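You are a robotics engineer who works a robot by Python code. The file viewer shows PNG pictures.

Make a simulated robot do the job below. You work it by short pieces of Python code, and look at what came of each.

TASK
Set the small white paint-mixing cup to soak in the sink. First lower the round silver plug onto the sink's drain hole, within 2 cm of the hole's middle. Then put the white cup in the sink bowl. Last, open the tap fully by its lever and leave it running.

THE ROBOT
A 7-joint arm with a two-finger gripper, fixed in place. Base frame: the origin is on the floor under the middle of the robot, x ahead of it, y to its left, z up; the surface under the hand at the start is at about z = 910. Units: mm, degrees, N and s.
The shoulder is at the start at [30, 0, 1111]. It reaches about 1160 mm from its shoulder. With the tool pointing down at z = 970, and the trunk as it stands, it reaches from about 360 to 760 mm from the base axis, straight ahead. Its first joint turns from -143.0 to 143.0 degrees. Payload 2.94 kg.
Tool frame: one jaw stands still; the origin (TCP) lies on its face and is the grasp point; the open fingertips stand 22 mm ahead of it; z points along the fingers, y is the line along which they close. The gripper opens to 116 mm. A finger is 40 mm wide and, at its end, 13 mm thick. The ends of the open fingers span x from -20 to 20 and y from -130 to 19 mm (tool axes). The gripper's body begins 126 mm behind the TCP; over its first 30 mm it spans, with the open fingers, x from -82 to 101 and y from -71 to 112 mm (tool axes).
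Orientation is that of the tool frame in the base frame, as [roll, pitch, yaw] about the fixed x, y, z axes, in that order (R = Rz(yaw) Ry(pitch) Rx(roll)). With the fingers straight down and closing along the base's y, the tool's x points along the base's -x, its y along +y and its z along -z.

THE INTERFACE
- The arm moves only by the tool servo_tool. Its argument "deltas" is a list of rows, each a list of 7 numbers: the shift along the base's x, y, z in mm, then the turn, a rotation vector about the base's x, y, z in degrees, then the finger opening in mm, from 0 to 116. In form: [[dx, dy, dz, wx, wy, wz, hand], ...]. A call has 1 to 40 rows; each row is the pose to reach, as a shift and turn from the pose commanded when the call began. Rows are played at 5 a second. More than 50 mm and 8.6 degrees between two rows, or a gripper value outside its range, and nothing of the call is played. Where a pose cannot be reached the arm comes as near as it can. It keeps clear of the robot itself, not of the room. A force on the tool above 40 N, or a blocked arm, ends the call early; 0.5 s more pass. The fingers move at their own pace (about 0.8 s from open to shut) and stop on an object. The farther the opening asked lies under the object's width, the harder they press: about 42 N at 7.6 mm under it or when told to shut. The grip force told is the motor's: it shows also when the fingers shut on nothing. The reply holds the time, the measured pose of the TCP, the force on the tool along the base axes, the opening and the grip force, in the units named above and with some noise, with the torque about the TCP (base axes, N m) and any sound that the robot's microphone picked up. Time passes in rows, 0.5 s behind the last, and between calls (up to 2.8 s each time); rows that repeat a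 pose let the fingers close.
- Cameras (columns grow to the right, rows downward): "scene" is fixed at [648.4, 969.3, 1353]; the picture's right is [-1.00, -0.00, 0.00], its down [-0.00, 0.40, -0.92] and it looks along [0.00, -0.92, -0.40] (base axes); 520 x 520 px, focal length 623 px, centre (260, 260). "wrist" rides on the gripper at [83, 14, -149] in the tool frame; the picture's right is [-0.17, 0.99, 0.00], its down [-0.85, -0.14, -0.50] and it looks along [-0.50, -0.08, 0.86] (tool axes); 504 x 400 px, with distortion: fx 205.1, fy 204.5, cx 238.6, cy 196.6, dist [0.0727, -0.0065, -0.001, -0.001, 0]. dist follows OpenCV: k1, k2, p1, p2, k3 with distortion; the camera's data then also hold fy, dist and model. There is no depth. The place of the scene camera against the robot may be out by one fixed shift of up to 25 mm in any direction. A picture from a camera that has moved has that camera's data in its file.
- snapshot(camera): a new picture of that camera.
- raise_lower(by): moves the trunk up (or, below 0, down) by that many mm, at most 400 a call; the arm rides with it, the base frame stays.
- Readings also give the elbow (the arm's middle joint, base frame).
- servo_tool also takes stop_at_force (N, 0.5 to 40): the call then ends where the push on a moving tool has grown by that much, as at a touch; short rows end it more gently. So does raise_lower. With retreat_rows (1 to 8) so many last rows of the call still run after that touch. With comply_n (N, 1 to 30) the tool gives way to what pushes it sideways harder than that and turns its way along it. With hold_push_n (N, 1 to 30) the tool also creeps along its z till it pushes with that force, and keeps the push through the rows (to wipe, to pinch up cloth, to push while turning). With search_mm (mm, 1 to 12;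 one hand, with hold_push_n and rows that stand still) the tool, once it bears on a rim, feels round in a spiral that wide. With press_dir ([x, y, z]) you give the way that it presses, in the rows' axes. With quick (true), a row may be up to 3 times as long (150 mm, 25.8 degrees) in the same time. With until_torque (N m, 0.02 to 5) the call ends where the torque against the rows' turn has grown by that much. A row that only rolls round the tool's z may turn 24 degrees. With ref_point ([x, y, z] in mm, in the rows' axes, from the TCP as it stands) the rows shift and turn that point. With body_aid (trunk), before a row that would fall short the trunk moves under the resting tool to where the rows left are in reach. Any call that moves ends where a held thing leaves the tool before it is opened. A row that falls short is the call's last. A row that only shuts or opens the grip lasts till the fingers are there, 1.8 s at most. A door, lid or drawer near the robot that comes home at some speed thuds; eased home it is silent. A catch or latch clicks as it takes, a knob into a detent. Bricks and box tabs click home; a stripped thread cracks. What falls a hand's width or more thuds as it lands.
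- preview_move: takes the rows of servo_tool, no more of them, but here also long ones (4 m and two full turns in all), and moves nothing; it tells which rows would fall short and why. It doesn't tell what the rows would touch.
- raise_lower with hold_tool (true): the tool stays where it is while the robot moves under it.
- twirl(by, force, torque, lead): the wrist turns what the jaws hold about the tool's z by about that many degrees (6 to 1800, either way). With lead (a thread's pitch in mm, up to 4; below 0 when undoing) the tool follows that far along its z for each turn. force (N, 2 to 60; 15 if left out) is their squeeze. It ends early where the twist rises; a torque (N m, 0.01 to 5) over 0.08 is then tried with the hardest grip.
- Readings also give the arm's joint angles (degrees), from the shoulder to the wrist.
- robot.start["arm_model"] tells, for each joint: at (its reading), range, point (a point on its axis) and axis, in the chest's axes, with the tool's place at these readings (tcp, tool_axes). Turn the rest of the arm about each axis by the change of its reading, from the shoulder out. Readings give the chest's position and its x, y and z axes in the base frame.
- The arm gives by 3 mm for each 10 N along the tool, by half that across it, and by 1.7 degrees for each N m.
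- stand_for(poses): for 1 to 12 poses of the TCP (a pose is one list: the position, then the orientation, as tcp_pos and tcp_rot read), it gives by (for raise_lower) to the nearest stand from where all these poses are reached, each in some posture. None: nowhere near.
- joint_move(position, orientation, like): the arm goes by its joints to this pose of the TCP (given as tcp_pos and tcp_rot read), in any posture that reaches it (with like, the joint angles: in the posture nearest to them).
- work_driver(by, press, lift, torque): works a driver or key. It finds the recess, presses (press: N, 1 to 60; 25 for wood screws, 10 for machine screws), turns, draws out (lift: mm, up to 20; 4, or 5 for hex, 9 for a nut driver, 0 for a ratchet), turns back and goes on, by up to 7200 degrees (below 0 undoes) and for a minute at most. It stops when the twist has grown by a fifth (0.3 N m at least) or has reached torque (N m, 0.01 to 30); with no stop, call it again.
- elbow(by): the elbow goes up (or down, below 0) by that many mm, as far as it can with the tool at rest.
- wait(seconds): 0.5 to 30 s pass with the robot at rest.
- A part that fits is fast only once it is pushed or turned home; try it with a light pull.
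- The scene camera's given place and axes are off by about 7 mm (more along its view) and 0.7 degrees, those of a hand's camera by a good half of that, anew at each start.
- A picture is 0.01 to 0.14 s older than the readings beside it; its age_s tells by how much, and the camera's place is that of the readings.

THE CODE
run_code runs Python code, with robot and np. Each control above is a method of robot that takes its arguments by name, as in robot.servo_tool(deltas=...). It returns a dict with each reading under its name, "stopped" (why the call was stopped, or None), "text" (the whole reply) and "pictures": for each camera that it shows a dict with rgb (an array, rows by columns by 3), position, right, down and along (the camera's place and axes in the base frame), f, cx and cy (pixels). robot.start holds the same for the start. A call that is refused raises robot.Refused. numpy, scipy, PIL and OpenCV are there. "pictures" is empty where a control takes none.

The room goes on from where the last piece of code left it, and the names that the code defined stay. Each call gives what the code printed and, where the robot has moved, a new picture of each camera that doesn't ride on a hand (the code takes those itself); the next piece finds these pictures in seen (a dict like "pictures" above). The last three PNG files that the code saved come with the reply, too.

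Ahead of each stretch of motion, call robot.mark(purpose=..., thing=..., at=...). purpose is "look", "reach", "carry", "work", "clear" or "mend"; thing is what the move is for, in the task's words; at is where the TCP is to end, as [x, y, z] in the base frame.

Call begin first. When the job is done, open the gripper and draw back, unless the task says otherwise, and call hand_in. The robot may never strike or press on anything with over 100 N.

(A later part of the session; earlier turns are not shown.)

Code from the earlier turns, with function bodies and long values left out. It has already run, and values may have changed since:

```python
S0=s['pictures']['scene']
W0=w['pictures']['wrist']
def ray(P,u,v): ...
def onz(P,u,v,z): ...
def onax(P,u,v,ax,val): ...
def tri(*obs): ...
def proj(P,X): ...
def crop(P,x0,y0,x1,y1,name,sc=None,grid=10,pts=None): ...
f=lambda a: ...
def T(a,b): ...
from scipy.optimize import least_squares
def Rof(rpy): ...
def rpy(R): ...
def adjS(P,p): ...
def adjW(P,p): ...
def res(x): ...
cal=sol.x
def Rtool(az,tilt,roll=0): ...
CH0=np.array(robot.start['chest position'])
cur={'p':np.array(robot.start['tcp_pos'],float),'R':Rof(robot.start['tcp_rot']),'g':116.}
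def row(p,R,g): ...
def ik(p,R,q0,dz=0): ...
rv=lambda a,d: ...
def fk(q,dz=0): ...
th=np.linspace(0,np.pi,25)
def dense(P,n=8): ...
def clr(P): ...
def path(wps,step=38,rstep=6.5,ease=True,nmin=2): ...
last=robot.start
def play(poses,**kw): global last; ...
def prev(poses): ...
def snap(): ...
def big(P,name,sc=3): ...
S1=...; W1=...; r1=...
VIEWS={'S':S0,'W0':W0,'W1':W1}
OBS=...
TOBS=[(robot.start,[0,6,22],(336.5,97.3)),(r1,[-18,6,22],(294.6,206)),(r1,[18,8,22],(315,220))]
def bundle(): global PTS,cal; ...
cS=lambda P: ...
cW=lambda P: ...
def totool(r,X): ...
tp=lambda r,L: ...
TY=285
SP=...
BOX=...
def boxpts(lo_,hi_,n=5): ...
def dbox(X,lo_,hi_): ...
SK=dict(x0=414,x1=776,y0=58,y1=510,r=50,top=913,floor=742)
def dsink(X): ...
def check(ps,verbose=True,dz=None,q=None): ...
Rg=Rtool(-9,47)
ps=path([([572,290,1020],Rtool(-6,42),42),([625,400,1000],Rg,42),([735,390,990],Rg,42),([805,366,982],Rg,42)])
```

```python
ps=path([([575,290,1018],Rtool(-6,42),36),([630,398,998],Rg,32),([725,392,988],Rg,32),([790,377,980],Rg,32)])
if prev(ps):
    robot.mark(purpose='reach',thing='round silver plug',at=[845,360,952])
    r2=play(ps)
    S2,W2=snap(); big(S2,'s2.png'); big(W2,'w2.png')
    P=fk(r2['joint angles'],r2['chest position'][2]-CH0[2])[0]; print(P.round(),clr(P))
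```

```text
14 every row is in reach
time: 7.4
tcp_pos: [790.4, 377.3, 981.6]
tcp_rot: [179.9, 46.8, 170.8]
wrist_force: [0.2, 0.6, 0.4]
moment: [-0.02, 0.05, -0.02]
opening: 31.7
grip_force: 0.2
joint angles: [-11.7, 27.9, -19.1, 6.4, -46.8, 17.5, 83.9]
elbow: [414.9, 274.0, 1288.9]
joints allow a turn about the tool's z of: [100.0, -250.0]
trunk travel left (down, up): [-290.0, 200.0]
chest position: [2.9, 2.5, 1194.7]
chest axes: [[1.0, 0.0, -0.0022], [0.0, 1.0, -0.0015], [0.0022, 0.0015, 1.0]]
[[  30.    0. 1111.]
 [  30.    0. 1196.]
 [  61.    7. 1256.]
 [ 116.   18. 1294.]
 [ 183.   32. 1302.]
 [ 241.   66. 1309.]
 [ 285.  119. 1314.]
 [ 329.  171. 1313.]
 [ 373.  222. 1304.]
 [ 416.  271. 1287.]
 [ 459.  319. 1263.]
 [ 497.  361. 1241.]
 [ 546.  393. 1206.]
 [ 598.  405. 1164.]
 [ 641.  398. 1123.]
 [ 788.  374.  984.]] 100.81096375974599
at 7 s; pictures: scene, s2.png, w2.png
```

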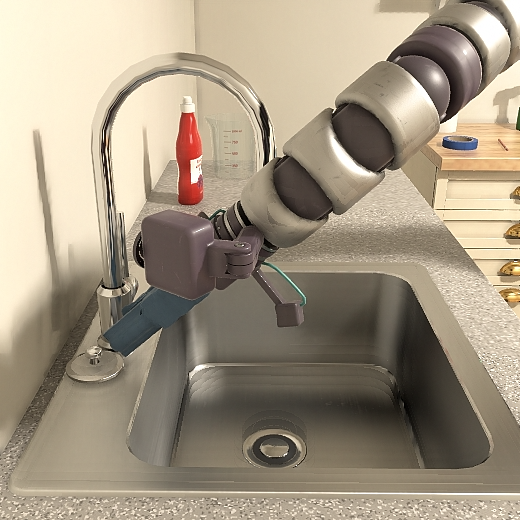

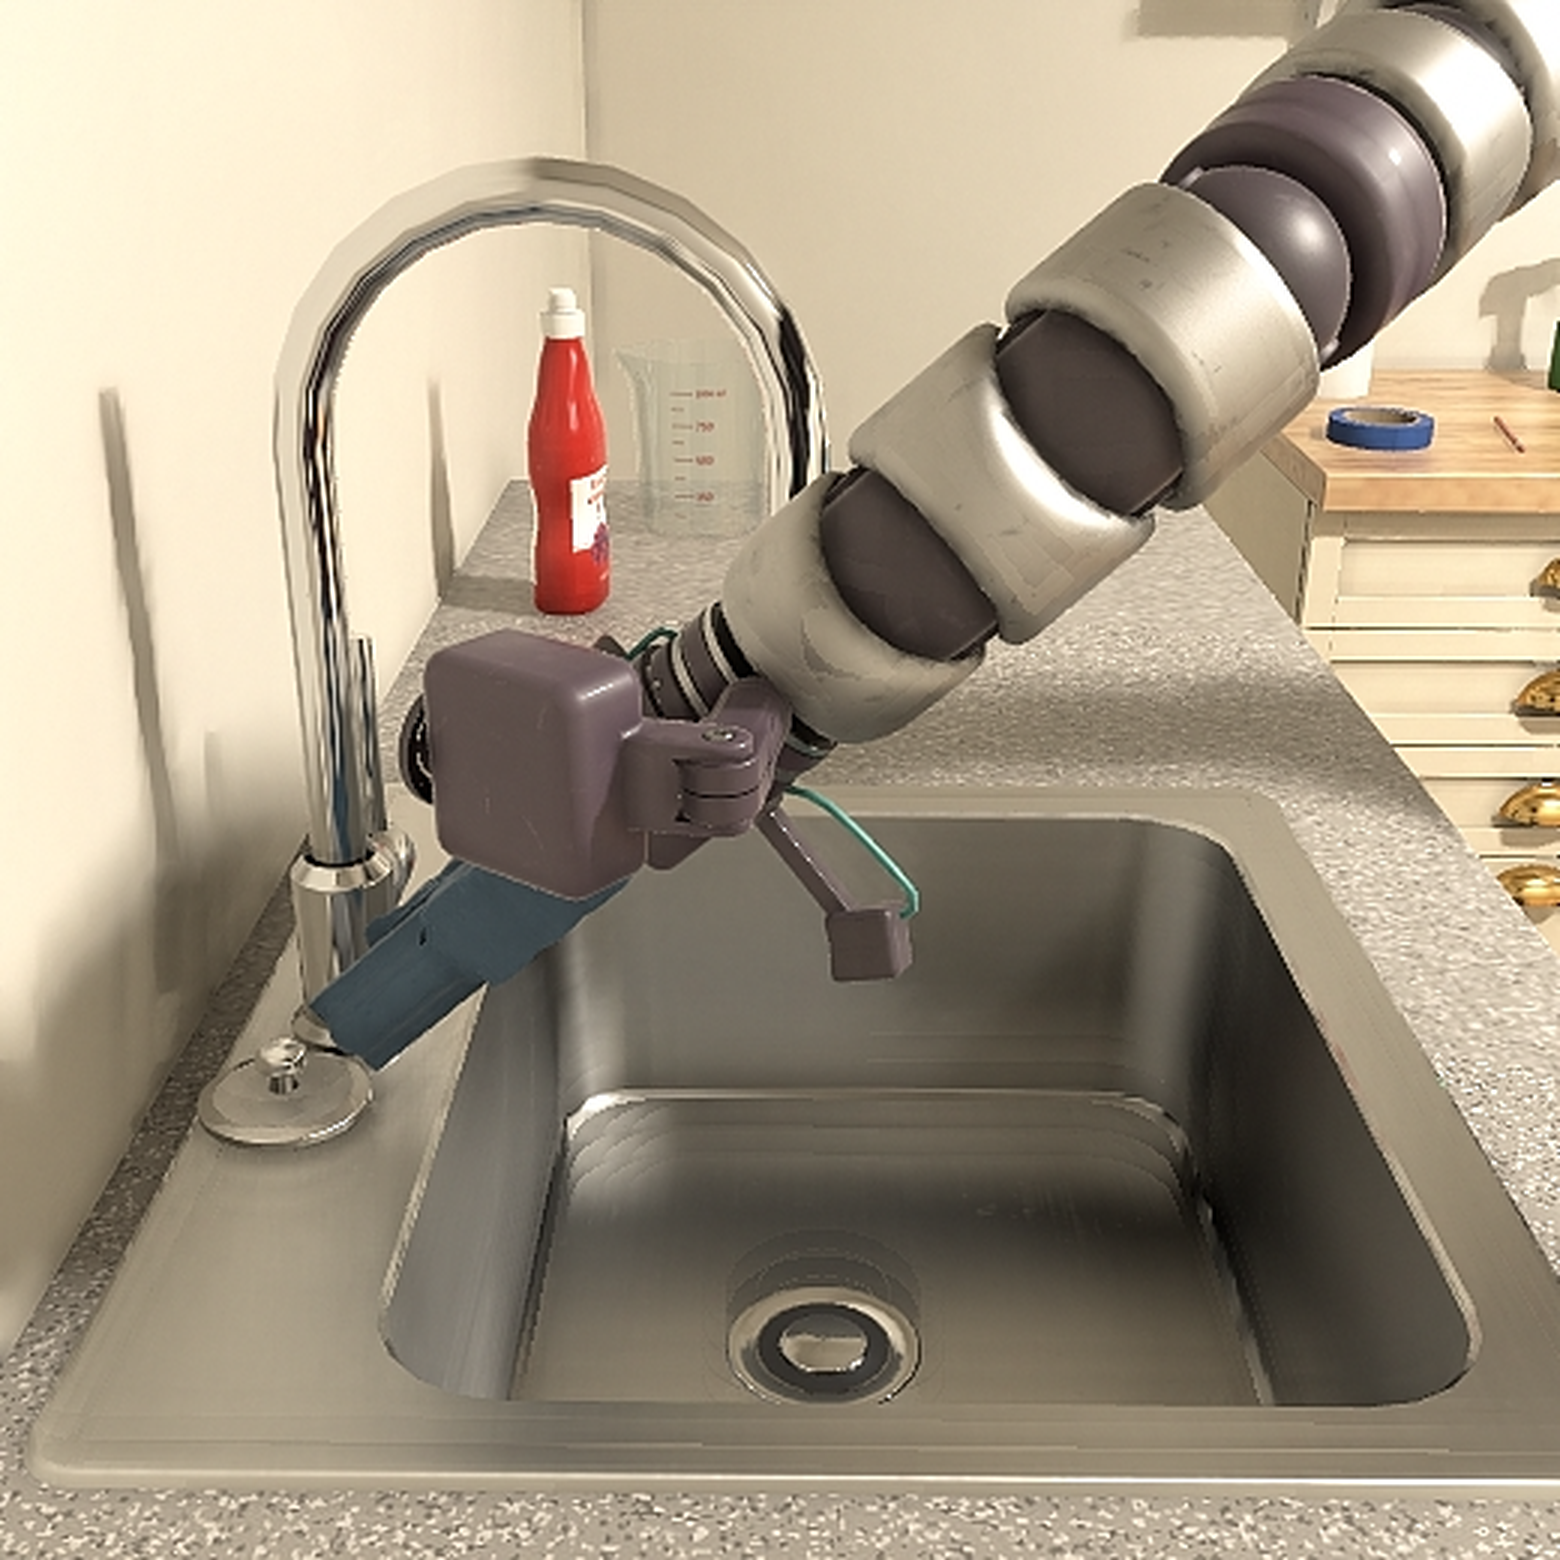

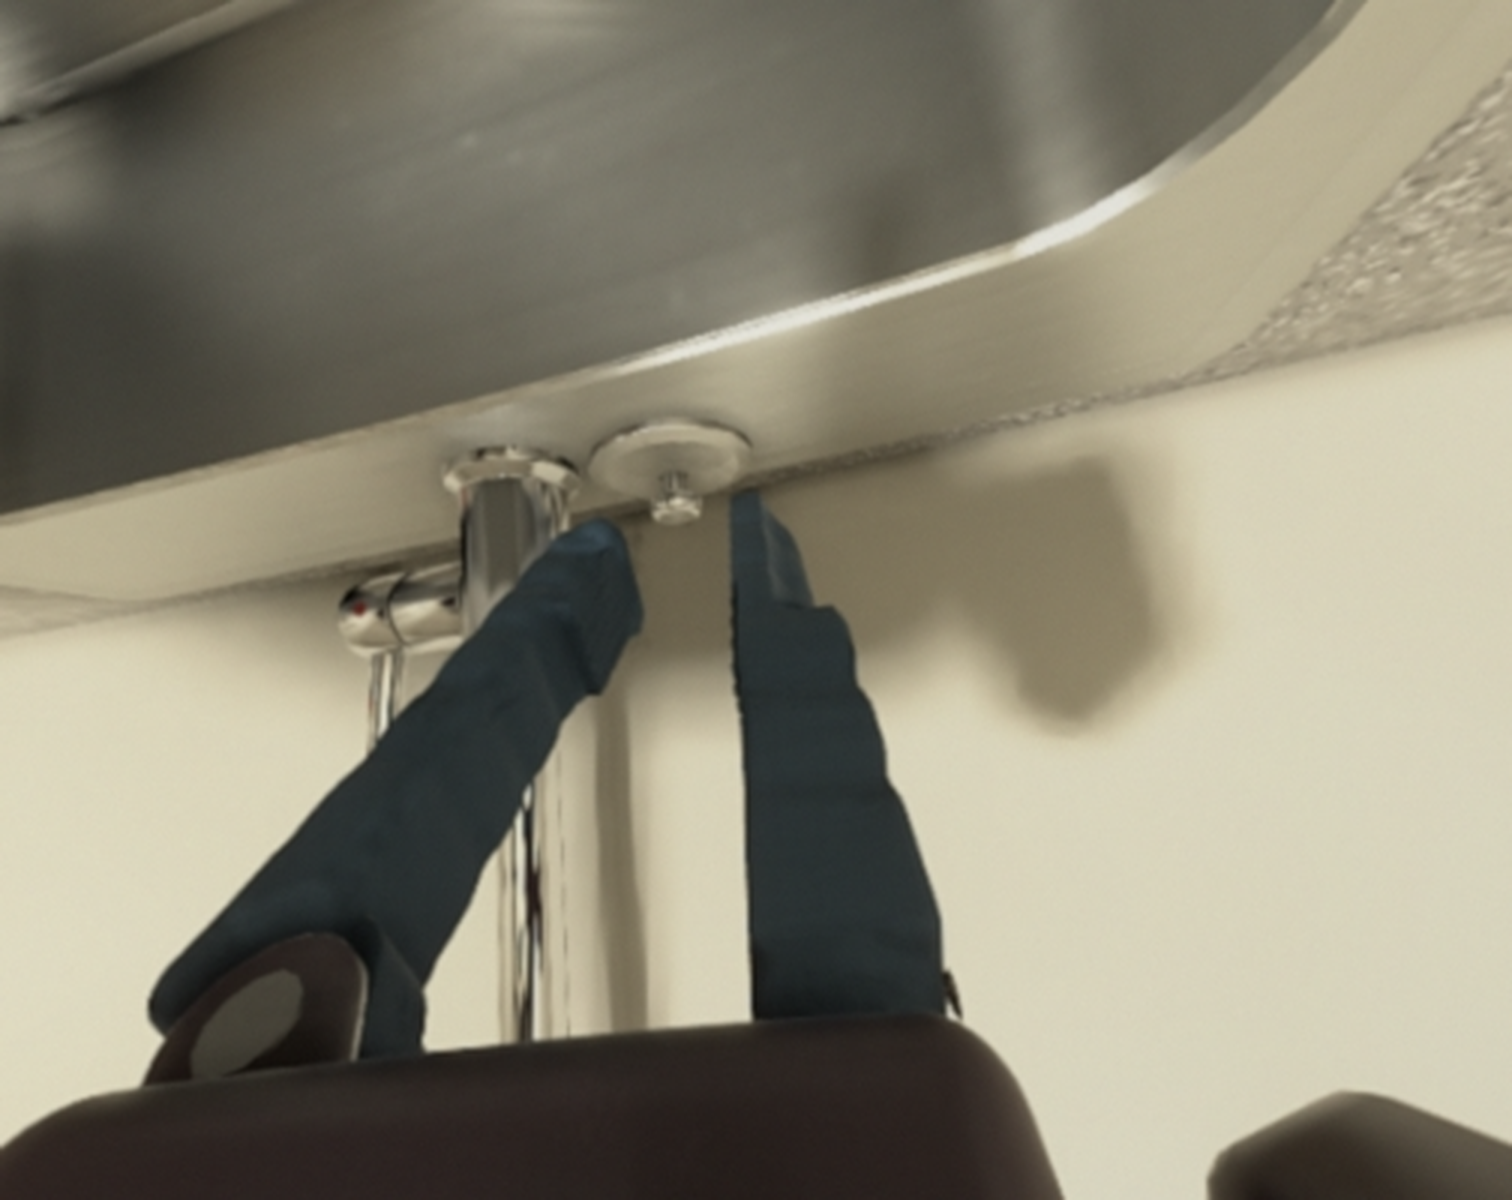

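```python
def avg(cam,n=6):
    Ps=[robot.snapshot(camera=cam)['pictures'][cam] for _ in range(n)]
    P=dict(Ps[-1]); P['rgb']=np.mean([p['rgb'] for p in Ps],0).astype(np.uint8)
    for k in('position','right','down','along'):P[k]=np.mean([p[k] for p in Ps],0)
    return P
def gam(P,g=0.6):
    Q=dict(P);Q['rgb']=(255*(P['rgb']/255.)**g).astype(np.uint8);return Q
W2=avg('wrist');S2=avg('scene')
crop(gam(W2,.75),170,130,280,240,'a.png')
crop(S2,60,295,160,395,'b.png')
crop(W2,100,140,210,260,'c.png')
```

```text
a.png scale 10 origin 170 130
b.png scale 12 origin 60 295
c.png scale 10 origin 100 140
at 7 s; pictures: a.png, b.png, c.png
```

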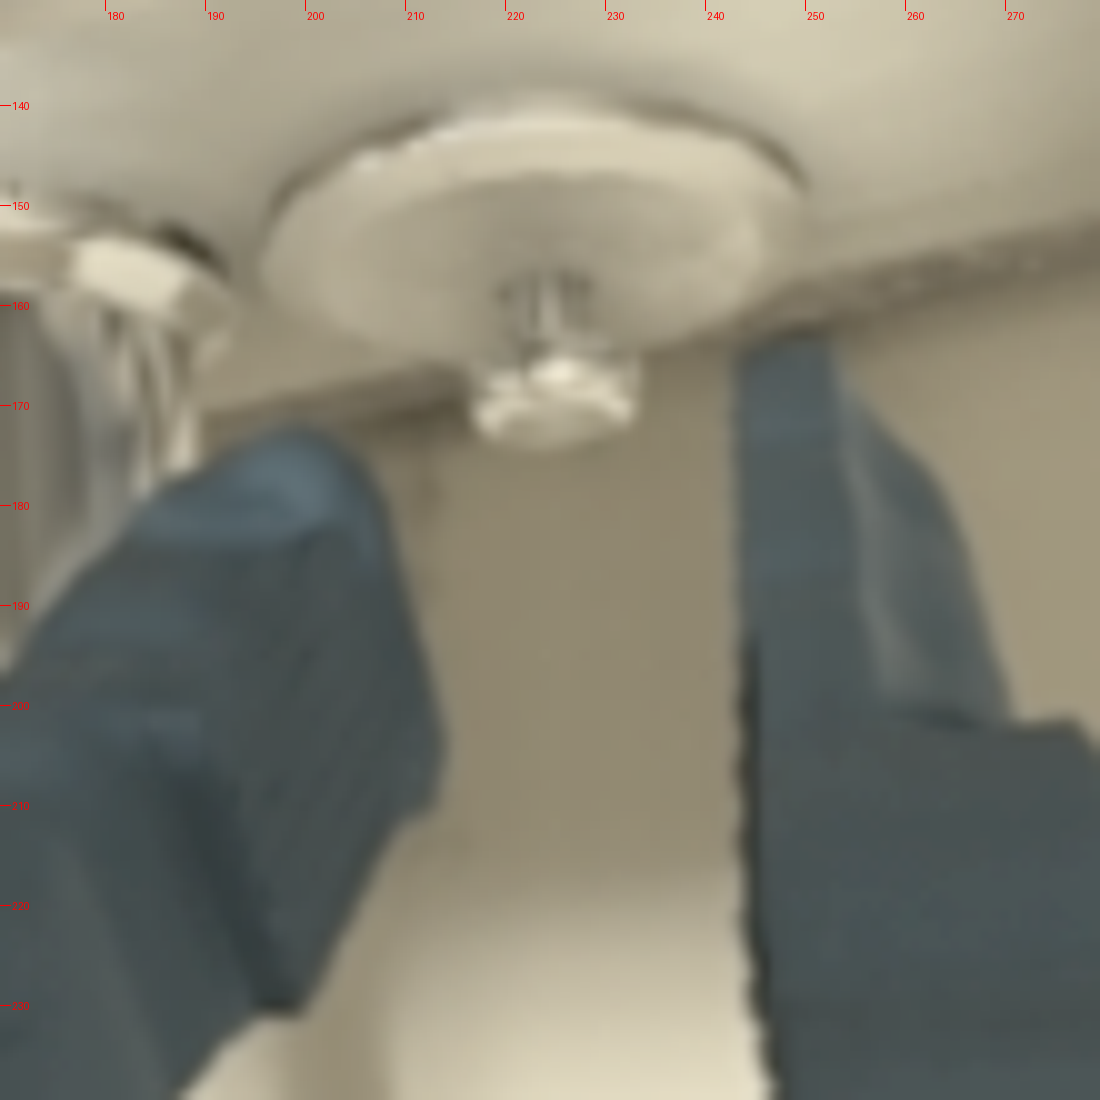

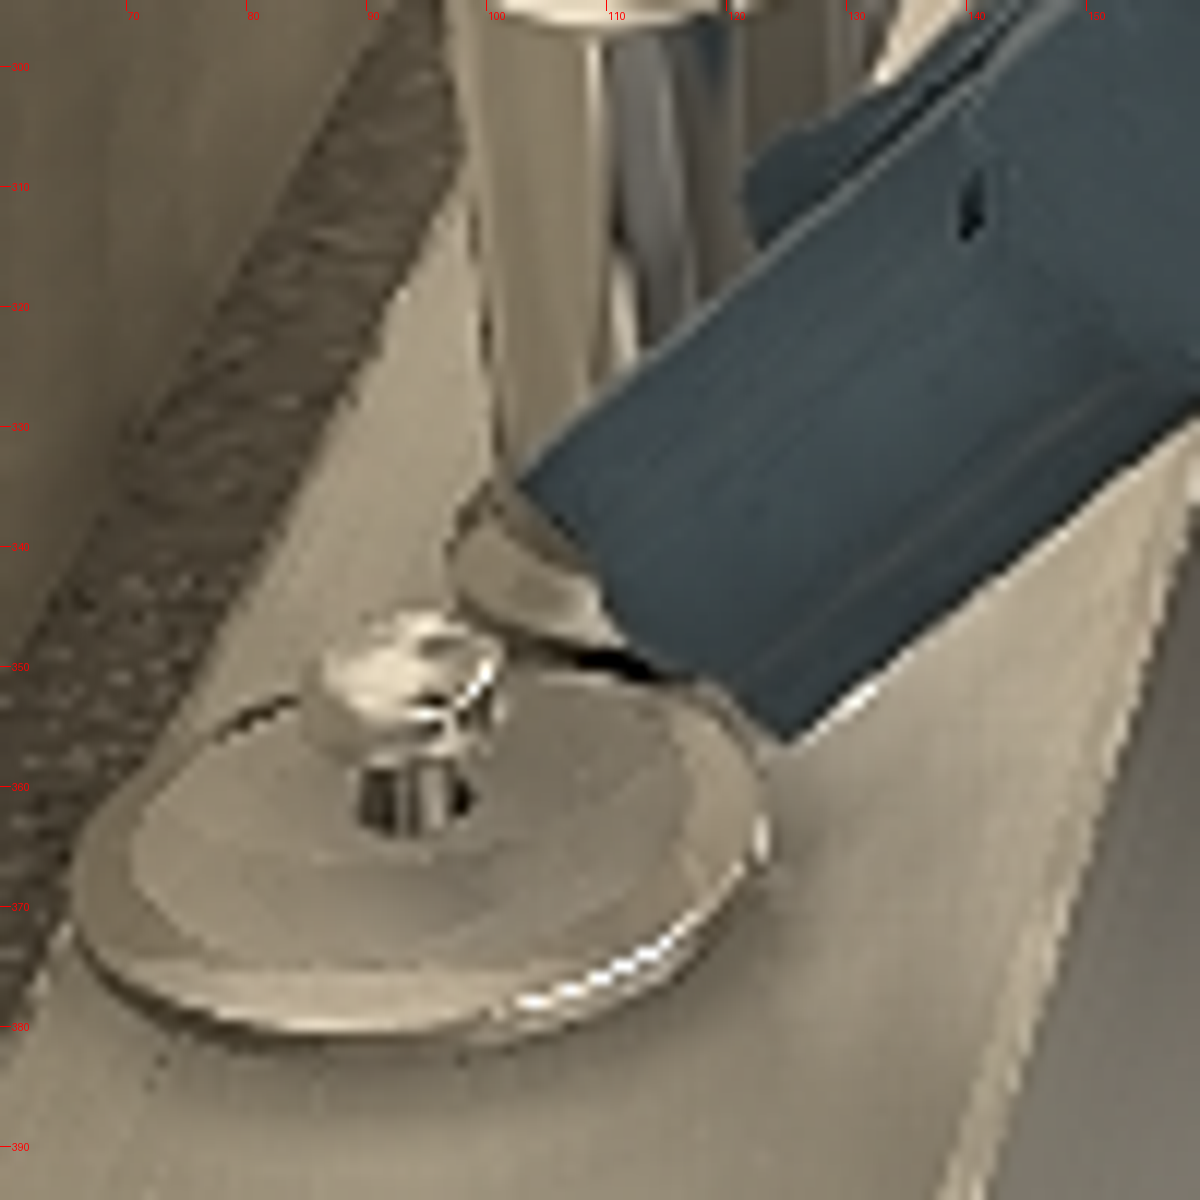

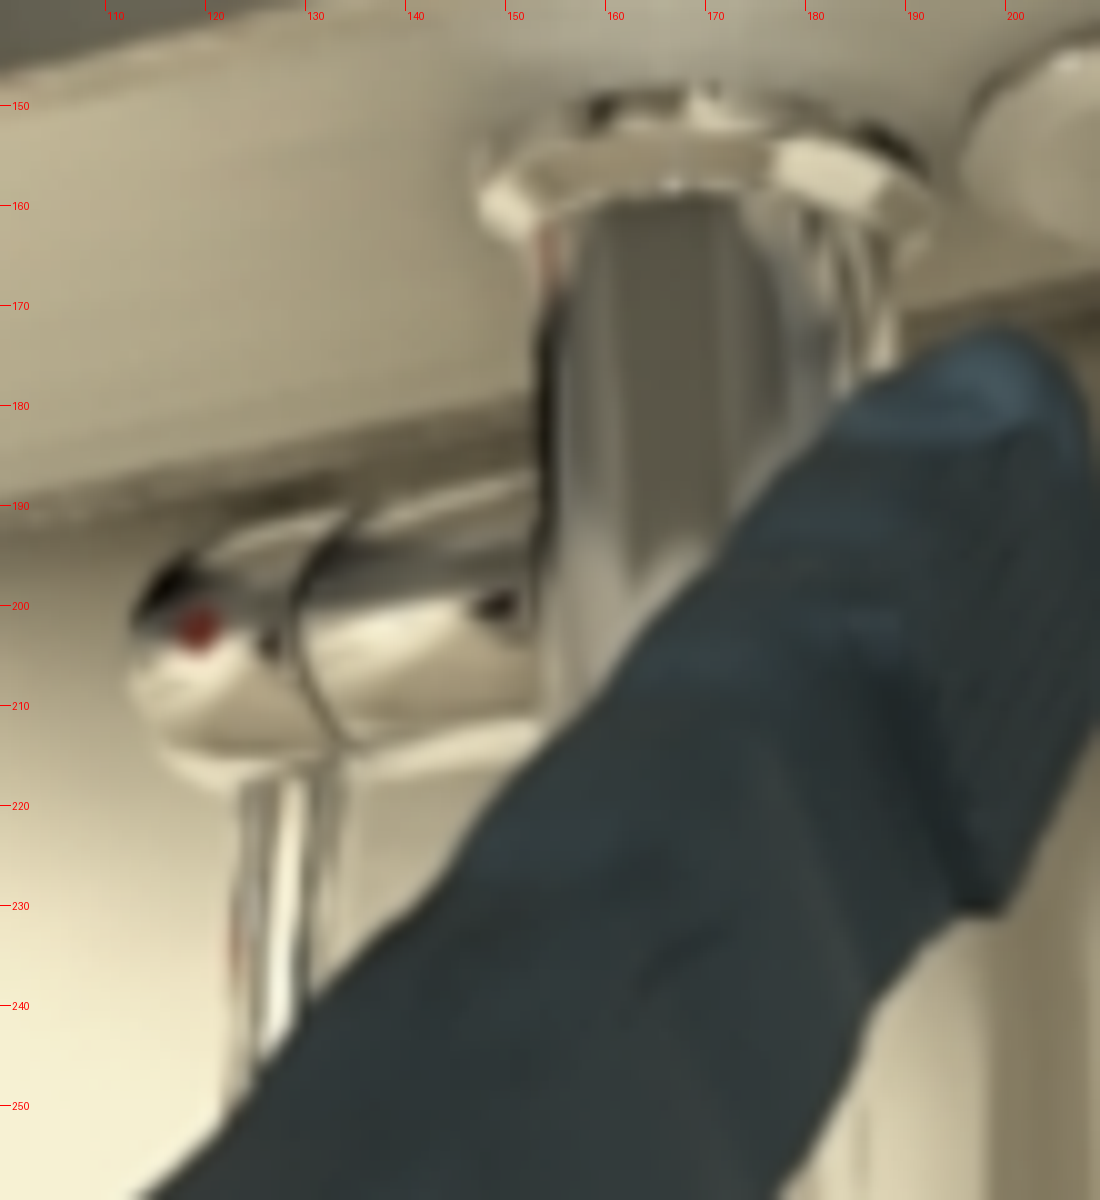

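```python
VIEWS['W2']=W2
OBS['stem']['W2']=(224,158.3); OBS['stem']['S']=(94,361.5)
OBS['knob']={'S':(93,351.7),'W2':(225,168.3)}
OBS['red']['W2']=(119.3,202.3)
# hand pose straight from the wrist camera's data
Cw=lambda P:np.stack([P['right'],P['down'],P['along']],1)
TOBS=[(robot.start,[0,8,22],(336.5,97.3)),(r1,[-18,8,22],(294.6,206)),(r1,[18,8,22],(315,220)),(r2,[-18,0,22],(102.5,334.7)),(r2,[18,8,22],(125,356.7))]
bundle()
print('knob in tool',totool(r2,PTS['knob']),'stem',totool(r2,PTS['stem']))
X,e=tri((cS(S2),125,356.7),(cW(W2),252.5,163)); print('fixed corner outer',totool(r2,X),e)
X,e=tri((cS(S1),315,220),(cW(W1),252.5,163)); print('fixed corner outer',totool(r1,X),e)
TOBS=[(r,[p[0],p[1]+6,p[2]],uv) for r,p,uv in TOBS]
bundle()
print('knob in tool',totool(r2,PTS['knob']),'stem',totool(r2,PTS['stem']))
X,e=tri((cS(S2),125,356.7),(cW(W2),252.5,163)); print('fixed corner outer',totool(r2,X),e)
X,e=tri((cS(S1),315,220),(cW(W1),252.5,163)); print('fixed corner outer',totool(r1,X),e)
def wtool(P,r,u,v,ax,val):
    o,d=ray(cW(P),u,v);R=Rof(r['tcp_rot']);o=R.T@(o-r['tcp_pos']);d=R.T@d;return (o+d*(val-o[ax])/d[ax]).round(1)
for uv,x in (((243,165),18),((200,172),17),((200,172),15),((206,177),15),((202,183),17),((214,204),-15),((199,231),-17),((188,202),17),((184,179),17)): print(uv,wtool(W2,r2,*uv,0,x))
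for a,b in (((303.5,190),(204,206)),((315.5,170),(192,229))):
    X,e=tri((cS(S1),*a),(cW(W1),*b)); print(totool(r1,X),e)
```

```text
[ -5.25  11.43 -19.59   0.23   0.16   0.14  -9.76   0.55  -9.    -0.24
  -0.51  -0.13]
[-0.1 -0.   0.  -0.1  0.5  0.4  0.2 -0.4 -0.3  0.6  0.2  0.2 -0.3  0.2
  0.5  0.5 -0.1  0.2  0.1  0.2  0.2  0.9 -0.3 -0.4  0.2  0.3  0.4  1.1
 -0.4 -0.7  0.1  0.2 -0.   0.2 -0.5 -0.9 -0.3 -2.3  0.5 -0.2 -0.5 -0.3
  0.1 -0.2  0.4 -0.2 -0.4 -0.2  0.   0.  -0.   0.  -0.  -2.6 -0.4  0.3
 -0.4  0.5  2.7 -2.8  0.   1.9]
cup [ 557.3 -236.5  960.1]
drain [623.1 278.8 736.1]
levertip [ 828.8  208.8 1065.2]
red [812.3 217.3 960.4]
bottle [ 797.8 -336.7 1127.6]
outlet [ 637.9  275.5 1115.2]
collar [830.1 276.  993.4]
stem [845.1 339.6 920.1]
knob [844.4 339.9 933.9]
knob in tool [ -5.8 -28.4  75.8] stem [  3.7 -28.6  85.8]
fixed corner outer [16.8  6.  22. ] [0.2, 0.2]
fixed corner outer [18.1  6.  21.7] [0.4, 0.4]
[ -4.39  17.78 -18.61   0.27   0.12   0.1   -4.18  -0.17  -9.5   -0.24
  -0.52  -0.08]
[-0.1 -0.   0.  -0.1  0.5  0.4  0.2 -0.4 -0.3  0.6  0.2  0.3 -0.3  0.2
  0.5  0.5 -0.1  0.2  0.1  0.2  0.2  0.9 -0.3 -0.4  0.1  0.3  0.4  1.
 -0.4 -0.6  0.   0.1 -0.   0.1 -0.5 -0.9 -0.3 -2.2  0.5 -0.2 -0.4 -0.3
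  0.1 -0.2  0.3 -0.2 -0.3 -0.2 -0.  -0.   0.  -0.   0.  -2.7 -0.4  0.3
 -0.4  0.5  2.6 -2.6 -0.1  2.1]
cup [ 557.5 -230.9  959.7]
drain [623.9 284.7 735.8]
levertip [ 829.5  214.3 1065.3]
red [813.1 222.9 960.4]
bottle [ 797.9 -331.5 1127.4]
outlet [ 638.4  281.  1115.3]
collar [830.9 281.6 993.5]
stem [846.  345.2 920.2]
knob [845.4 345.5 933.9]
knob in tool [ -5.9 -22.8  75.9] stem [  3.7 -22.9  85.8]
fixed corner outer [16.8 11.5 22. ] [0.2, 0.2]
fixed corner outer [18.1 11.6 21.7] [0.5, 0.5]
(243, 165) [18.   2.7 17.2]
(200, 172) [ 17.  -38.1  19.1]
(200, 172) [ 15.  -39.5  24.1]
(206, 177) [ 15.  -31.5  10.1]
(202, 183) [ 17.  -32.1  -5.6]
(214, 204) [-15.  -31.4  11.1]
(199, 231) [-17.  -40.4 -25.2]
(188, 202) [ 17.  -37.6 -33.9]
(184, 179) [ 17.  -50.9   8.4]
[-12.1 -40.3   7.9] [0.8, 0.8]
[-14.  -45.9 -24.9] [0.4, 0.4]
at 7 s; pictures: none, as the robot has not moved
```

```python
for uv in ((184,179),(170,196),(150,217),(143,229),(125,247),(112,260),(83,293),(52,330)): print(uv,wtool(W2,r2,*uv,0,18),wtool(W2,r2,*uv,0,14))
kn=PTS['knob']
for az in (-9,-12):
  R=Rtool(az,47); pg=kn-R@np.array([15,-10.5,6]); print(az,pg.round(1))
  for z in (925,945,965,985,1000): print(z,(R.T@(np.array([831,281.6,z])-pg)).round(1))
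  print(robot.stand_for(poses=[list(pg)+list(rpy(R))])['text'])
# tap body radius
a=ray(cW(W2),153,175);b=ray(cW(W2),189.5,171);print(np.arccos(a[1]@b[1])/2*np.linalg.norm(a[0]-[831,281.6,935]))
a=ray(cW(W2),216.5,169.3);b=ray(cW(W2),233.3,167.5);print('knob r',np.arccos(a[1]@b[1])/2*np.linalg.norm(a[0]-kn))
a=ray(cW(W2),195.5,156);b=ray(cW(W2),250.5,151);print('disc r',np.arccos(a[1]@b[1])/2*np.linalg.norm(a[0]-PTS['stem']))
```

```text
(184, 179) [ 18. -50.   6.] [ 14.  -53.6  15.4]
(170, 196) [ 18.  -54.  -22.5] [ 14.  -57.8 -14.7]
(150, 217) [ 18.  -59.5 -48.1] [ 14.  -63.7 -41.8]
(143, 229) [ 18.  -59.  -60.4] [ 14.  -63.1 -54.8]
(125, 247) [ 18.  -62.8 -74.6] [ 14.  -67.1 -69.8]
(112, 260) [ 18.  -65.  -83.1] [ 14.  -69.5 -78.8]
(83, 293) [  18.   -67.5 -100.5] [ 14.  -72.1 -97.2]
(52, 330) [  18.   -68.8 -114.6] [  14.   -73.4 -112.1]
-9 [852.8 354.9 949. ]
925 [ 24.4 -75.8   9. ]
945 [  9.8 -75.8  -4.7]
965 [ -4.9 -75.8 -18.3]
985 [-19.5 -75.8 -31.9]
1000 [-30.5 -75.8 -42.2]
by: 0.0
-12 [853.3 354.5 949. ]
925 [ 22.1 -76.   11.5]
945 [  7.4 -76.   -2.1]
965 [ -7.2 -76.  -15.8]
985 [-21.8 -76.  -29.4]
1000 [-32.8 -76.  -39.7]
by: 0.0
21.06378900687565
knob r 10.301004915282261
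disc r 33.73124785455522
at 7 s; pictures: scene
```

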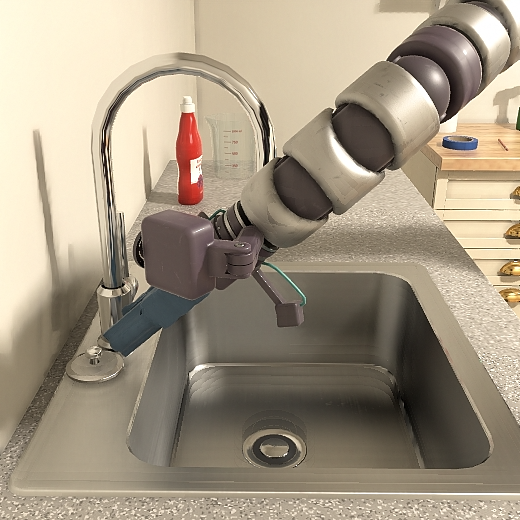

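```python
Rm=Rof(r2['tcp_rot']); kt=totool(r2,kn)
pg=cur['p']+Rm@(kt-np.array([15,-14.5,6]))+[0,0,0.7]
print(pg)
ps=path([(pg-Rg[:,2]*30+Rg[:,1]*1,Rg,28),(pg,Rg,28)],step=5)
if prev(ps):
    robot.mark(purpose='reach',thing='round silver plug',at=list(map(float,pg)))
    r3=play(ps,stop_at_force=5)
    W3=avg('wrist');S3=avg('scene')
    crop(gam(W3,.75),150,110,290,250,'a.png'); crop(S3,40,290,160,410,'b.png')
```

```text
[853.12527023 358.49137791 948.07575798]
18 every row is in reach
time: 11.5
tcp_pos: [852.9, 360.0, 949.2]
tcp_rot: [180.0, 46.9, 170.9]
wrist_force: [0.0, -0.1, -0.2]
moment: [-0.01, 0.0, 0.0]
opening: 28.6
grip_force: 0.2
joint angles: [-22.2, 33.5, -8.6, -0.1, -46.0, 17.9, 66.5]
elbow: [452.8, 269.7, 1216.3]
joints allow a turn about the tool's z of: [110.0, -230.0]
trunk travel left (down, up): [-290.0, 200.0]
chest position: [2.6, 2.3, 1203.2]
chest axes: [[1.0, 0.0001, -0.0024], [-0.0001, 1.0, -0.0016], [0.0024, 0.0016, 1.0]]
a.png scale 8 origin 150 110
b.png scale 10 origin 40 290
at 12 s; pictures: scene, a.png, b.png
```

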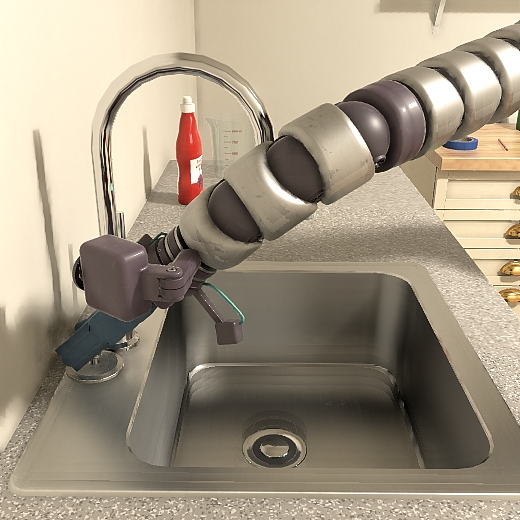

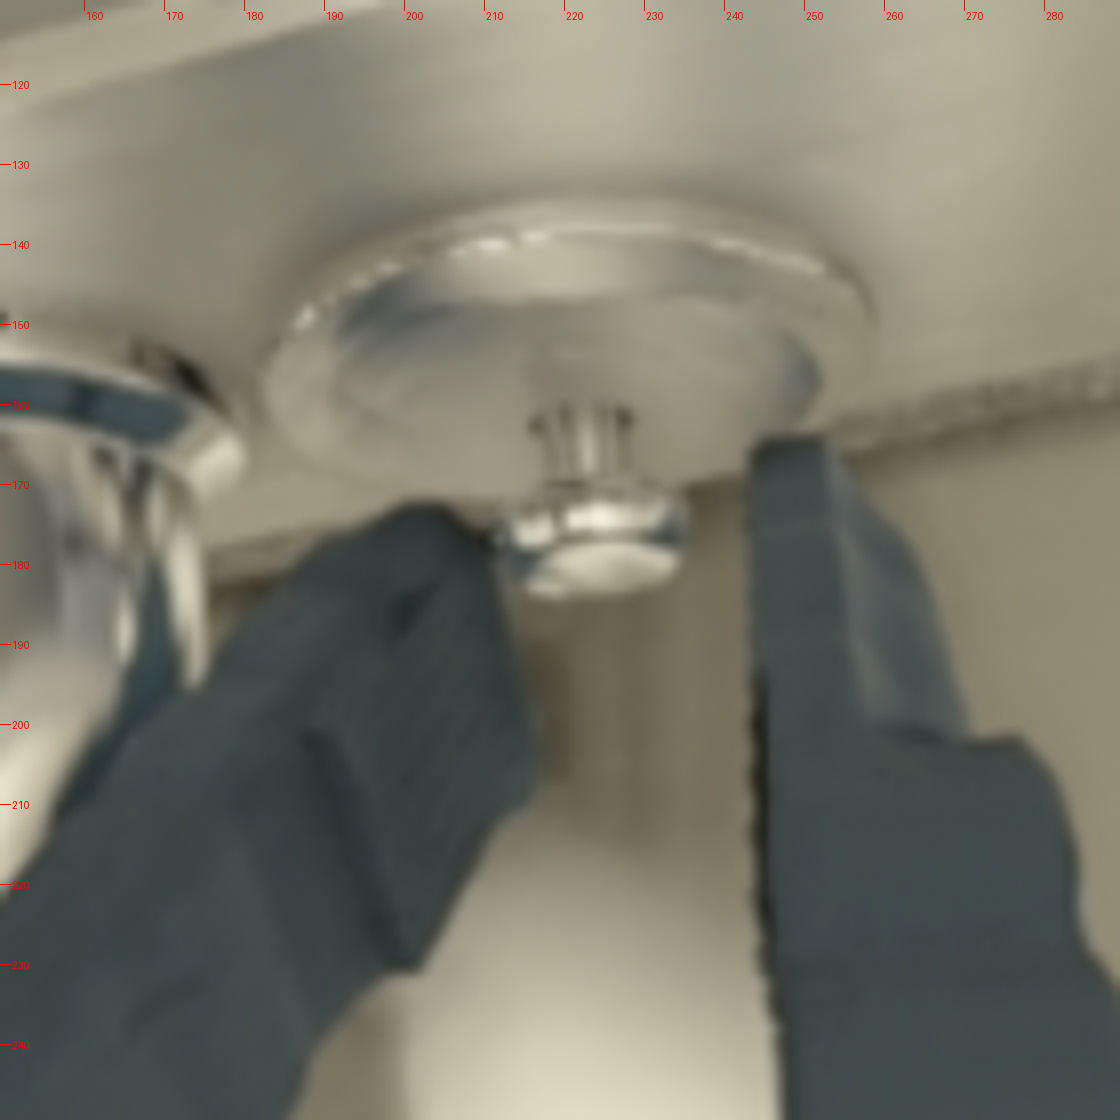

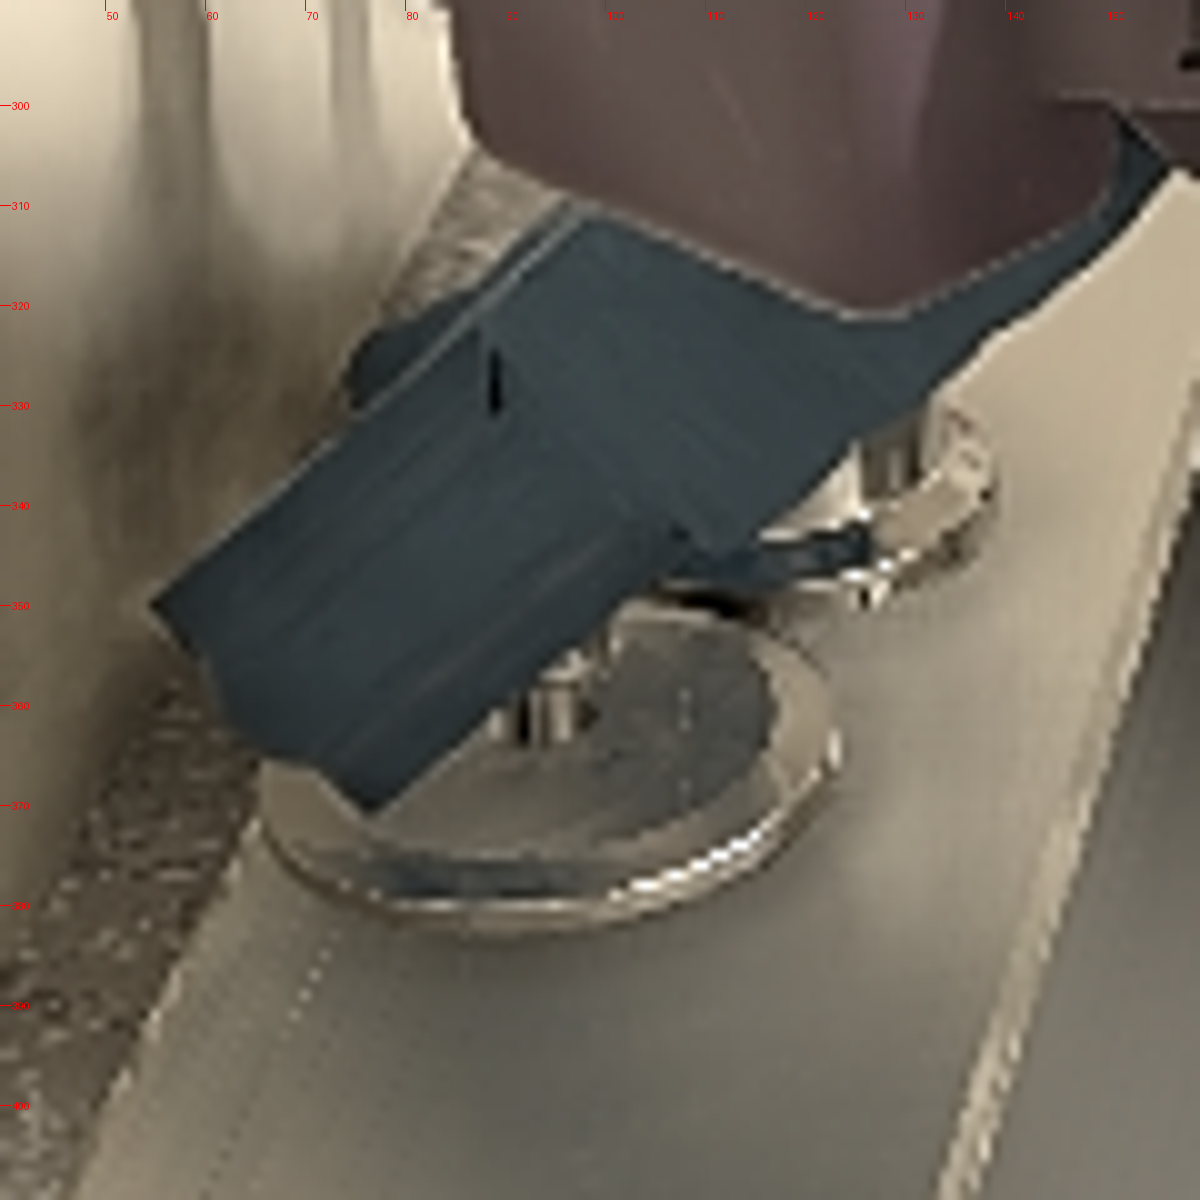

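```python
c,e=tri((cS(S3),76.5,371),(cW(W3),252.5,164)); print('corner',c,totool(r3,c),e)
st,e=tri((cS(S3),94,361.5),(cW(W3),222,162.5)); print('stem',st,totool(r3,st),e)
k3,e=tri((cS(S3),93,351.7),(cW(W3),223.7,176.5)); print('knob',k3,totool(r3,k3),e)
m,e=tri((cS(S3),74.5,327),(cW(W3),211,208)); print('mov far corner',m,totool(r3,m),e)
P=fk(r3['joint angles'],r3['chest position'][2]-CH0[2])[0]; print(clr(P))
```

```text
corner [860.4 368.7 922.2] [15.6  9.8 22.9] [0.3, 0.3]
stem [846.2 344.  919.9] [ 24.2 -16.9  17. ] [0.6, 0.6]
knob [845.8 344.2 933.6] [ 14.5 -16.7   7.4] [0.4, 0.4]
mov far corner [872.6 318.8 953.7] [-21.  -37.6  15.9] [1.0, 1.0]
86.52792182555993
at 12 s; pictures: none, as the robot has not moved
```

```python
p0=cur['p'].copy(); dv=-6*Rg[:,1]+np.array([0,0,-1.3])
robot.mark(purpose='reach',thing='round silver plug',at=list(map(float,p0+dv)))
ps=[(p0+dv*a,Rg,g) for a,g in ((.3,25),(.7,21),(1,17),(1,13),(1,13))]
r4=play(ps)
W4=avg('wrist');S4=avg('scene')
crop(gam(W4,.75),150,110,290,250,'a.png'); crop(S4,40,290,160,410,'b.png')
```

```text
time: 13.8
tcp_pos: [851.9, 353.1, 948.6]
tcp_rot: [-179.6, 47.0, 171.3]
wrist_force: [0.0, -0.1, -0.6]
mean force: [0.04, -0.12, 0.05]
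moment: [0.02, 0.0, -0.02]
opening: 18.5
grip_force: 25.5
joint angles: [-24.2, 32.3, -7.0, 1.8, -46.7, 16.7, 69.2]
elbow: [451.2, 267.1, 1232.7]
joints allow a turn about the tool's z of: [110.0, -240.0]
trunk travel left (down, up): [-298.0, 192.0]
chest position: [2.6, 2.3, 1203.4]
chest axes: [[1.0, 0.0, -0.0024], [0.0, 1.0, -0.0016], [0.0024, 0.0016, 1.0]]
a.png scale 8 origin 150 110
b.png scale 10 origin 40 290
at 14 s; pictures: scene, a.png, b.png
```

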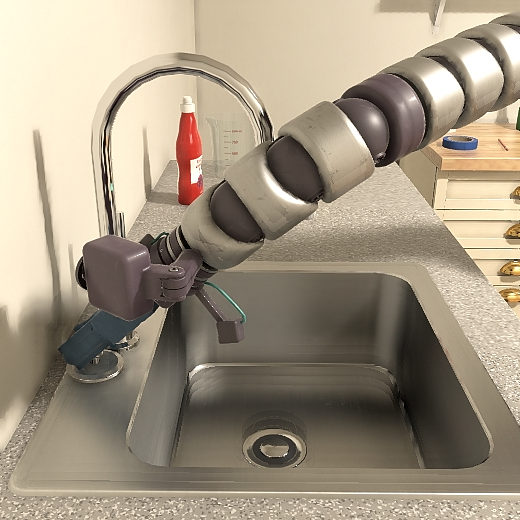

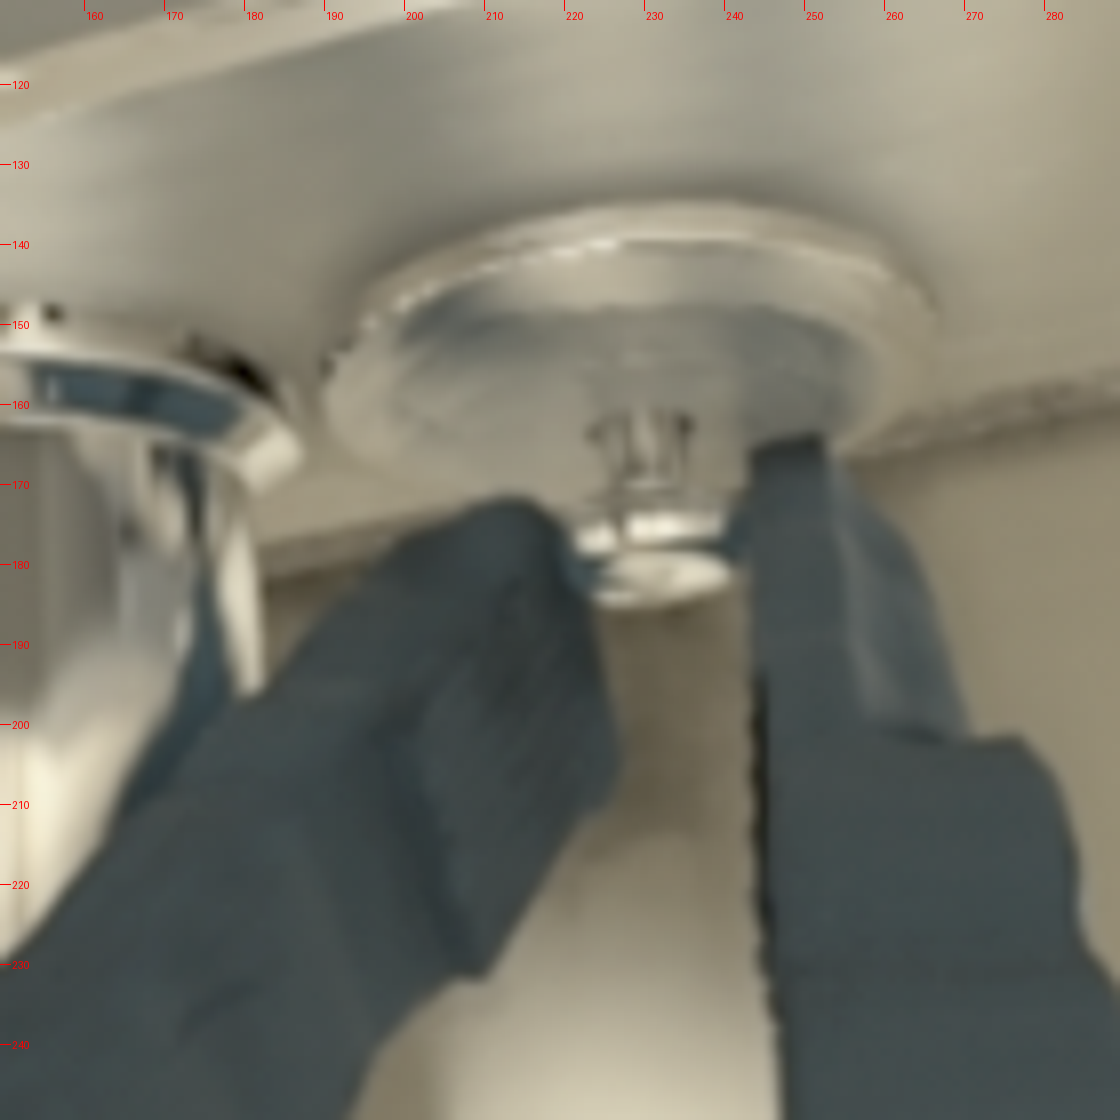

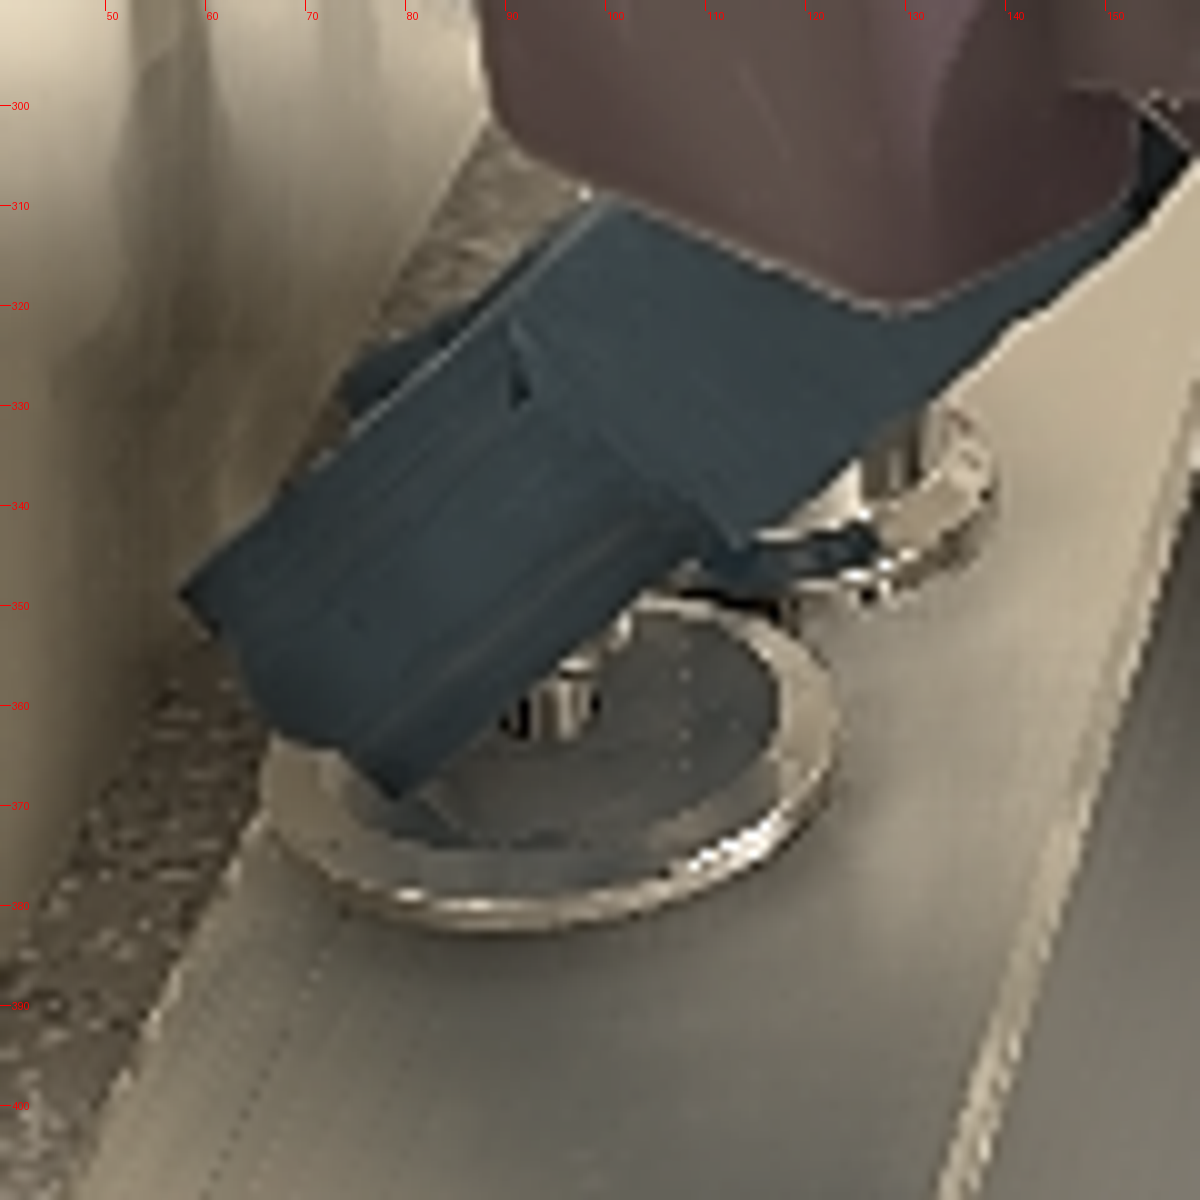

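```python
SP=SP+np.array([-1,-3.5,-2]); SK.update(top=911,floor=738)
st4,e=tri((cS(S4),94.5,361),(cW(W4),229.5,163.3)); stT=totool(r4,st4); print(st4,stT,e)
DR=PTS['drain'].copy(); Rd=Rtool(33,47)
pd=np.array([DR[0],DR[1],738+10])-Rd@stT; print(pd)
ps=path([([838,361,968],Rg,13),([765,378,982],Rg,13),([690,372,950],Rtool(-4,47),13),([645,335,880],Rtool(16,47),13),(pd+[0,0,32],Rd,13)],step=30)
check(ps);prev(ps)
print('final');check([(pd,Rd,32)],q=check(ps,False))
```

```text
[845.5 344.  920.3] [24.1 -9.9 15.7] [0.4, 0.4]
[622.61353769 295.73355141 776.33299846]
[848. 356. 956.] e 0 arm-spout 33 hand-spout mov 29 | arm-sink 144 hand-sink fix 15 [-24.  32.  -7.   2. -46.  17.  69.]
[833. 363. 970.] e 0 arm-spout 42 hand-spout palm 32 | arm-sink 162 hand-sink fix 29 [-22.  31. -10.   4. -48.  17.  74.]
[807. 371. 978.] e 0 arm-spout 48 hand-spout palm 28 | arm-sink 180 hand-sink fix 36 [-19.  29. -13.   6. -49.  16.  81.]
[780. 377. 981.] e 0 arm-spout 52 hand-spout palm 29 | arm-sink 181 hand-sink fix 40 [-17.  27. -16.   8. -49.  16.  88.]
[752. 378. 981.] e 0 arm-spout 57 hand-spout palm 25 | arm-sink 180 hand-sink fix 44 [-14.  26. -20.  10. -48.  15.  94.]
[725. 376. 972.] e 0 arm-spout 63 hand-spout palm 25 | arm-sink 175 hand-sink fix 55 [-12.  25. -23.  12. -48.  14. 100.]
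[701. 374. 958.] e 0 arm-spout 71 hand-spout palm 38 | arm-sink 167 hand-sink fix 64 [ -9.  24. -27.  14. -48.  13. 105.]
[680. 369. 941.] e 0 arm-spout 79 hand-spout palm 57 | arm-sink 150 hand-sink fix 71 [ -5.  23. -32.  15. -49.  11. 111.]
[665. 358. 920.] e 0 arm-spout 83 hand-spout palm 75 | arm-sink 125 hand-sink cam 74 [ -0.  22. -36.  17. -57.   8. 121.]
[654. 347. 901.] e 0 arm-spout 90 hand-spout palm 92 | arm-sink 104 hand-sink cam 52 [ -2.  21. -36.  19. -90.   6. 153.]
[645. 335. 879.] e 8 arm-spout 100 hand-spout side 102 | arm-sink 86 hand-sink cam 35 [  -1.   22.  -36.   20. -114.    6.  172.]
[636. 322. 856.] e 22 arm-spout 114 hand-spout side 111 | arm-sink 68 hand-sink cam 27 [   2.   23.  -36.   20. -122.    7.  172.]
[628. 309. 832.] e 32 arm-spout 133 hand-spout side 124 | arm-sink 50 hand-sink cam 23 [   7.   25.  -36.   20. -132.    8.  172.]
[624. 300. 816.] e 35 arm-spout 148 hand-spout side 136 | arm-sink 37 hand-sink side 16 [  11.   26.  -36.   20. -141.    9.  172.]
[623. 296. 808.] e 35 arm-spout 158 hand-spout side 142 | arm-sink 30 hand-sink side 8 [  14.   27.  -36.   20. -146.   10.  172.]
15 would fall short: row 11, 12, 13, 14, 15 (row 11: joint 3, 7 at its end (1 is at the shoulder); short by 13.0 mm and 3.0 degrees; another posture of the arm reaches the last pose; with body_aid the robot looks for a place from which the rows are in reach)
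final
[623. 296. 776.] e 17 arm-spout 187 hand-spout side 163 | arm-sink 7 hand-sink side -14 [  19.   29.  -36.   19. -153.   11.  172.]
at 14 s; pictures: scene
```

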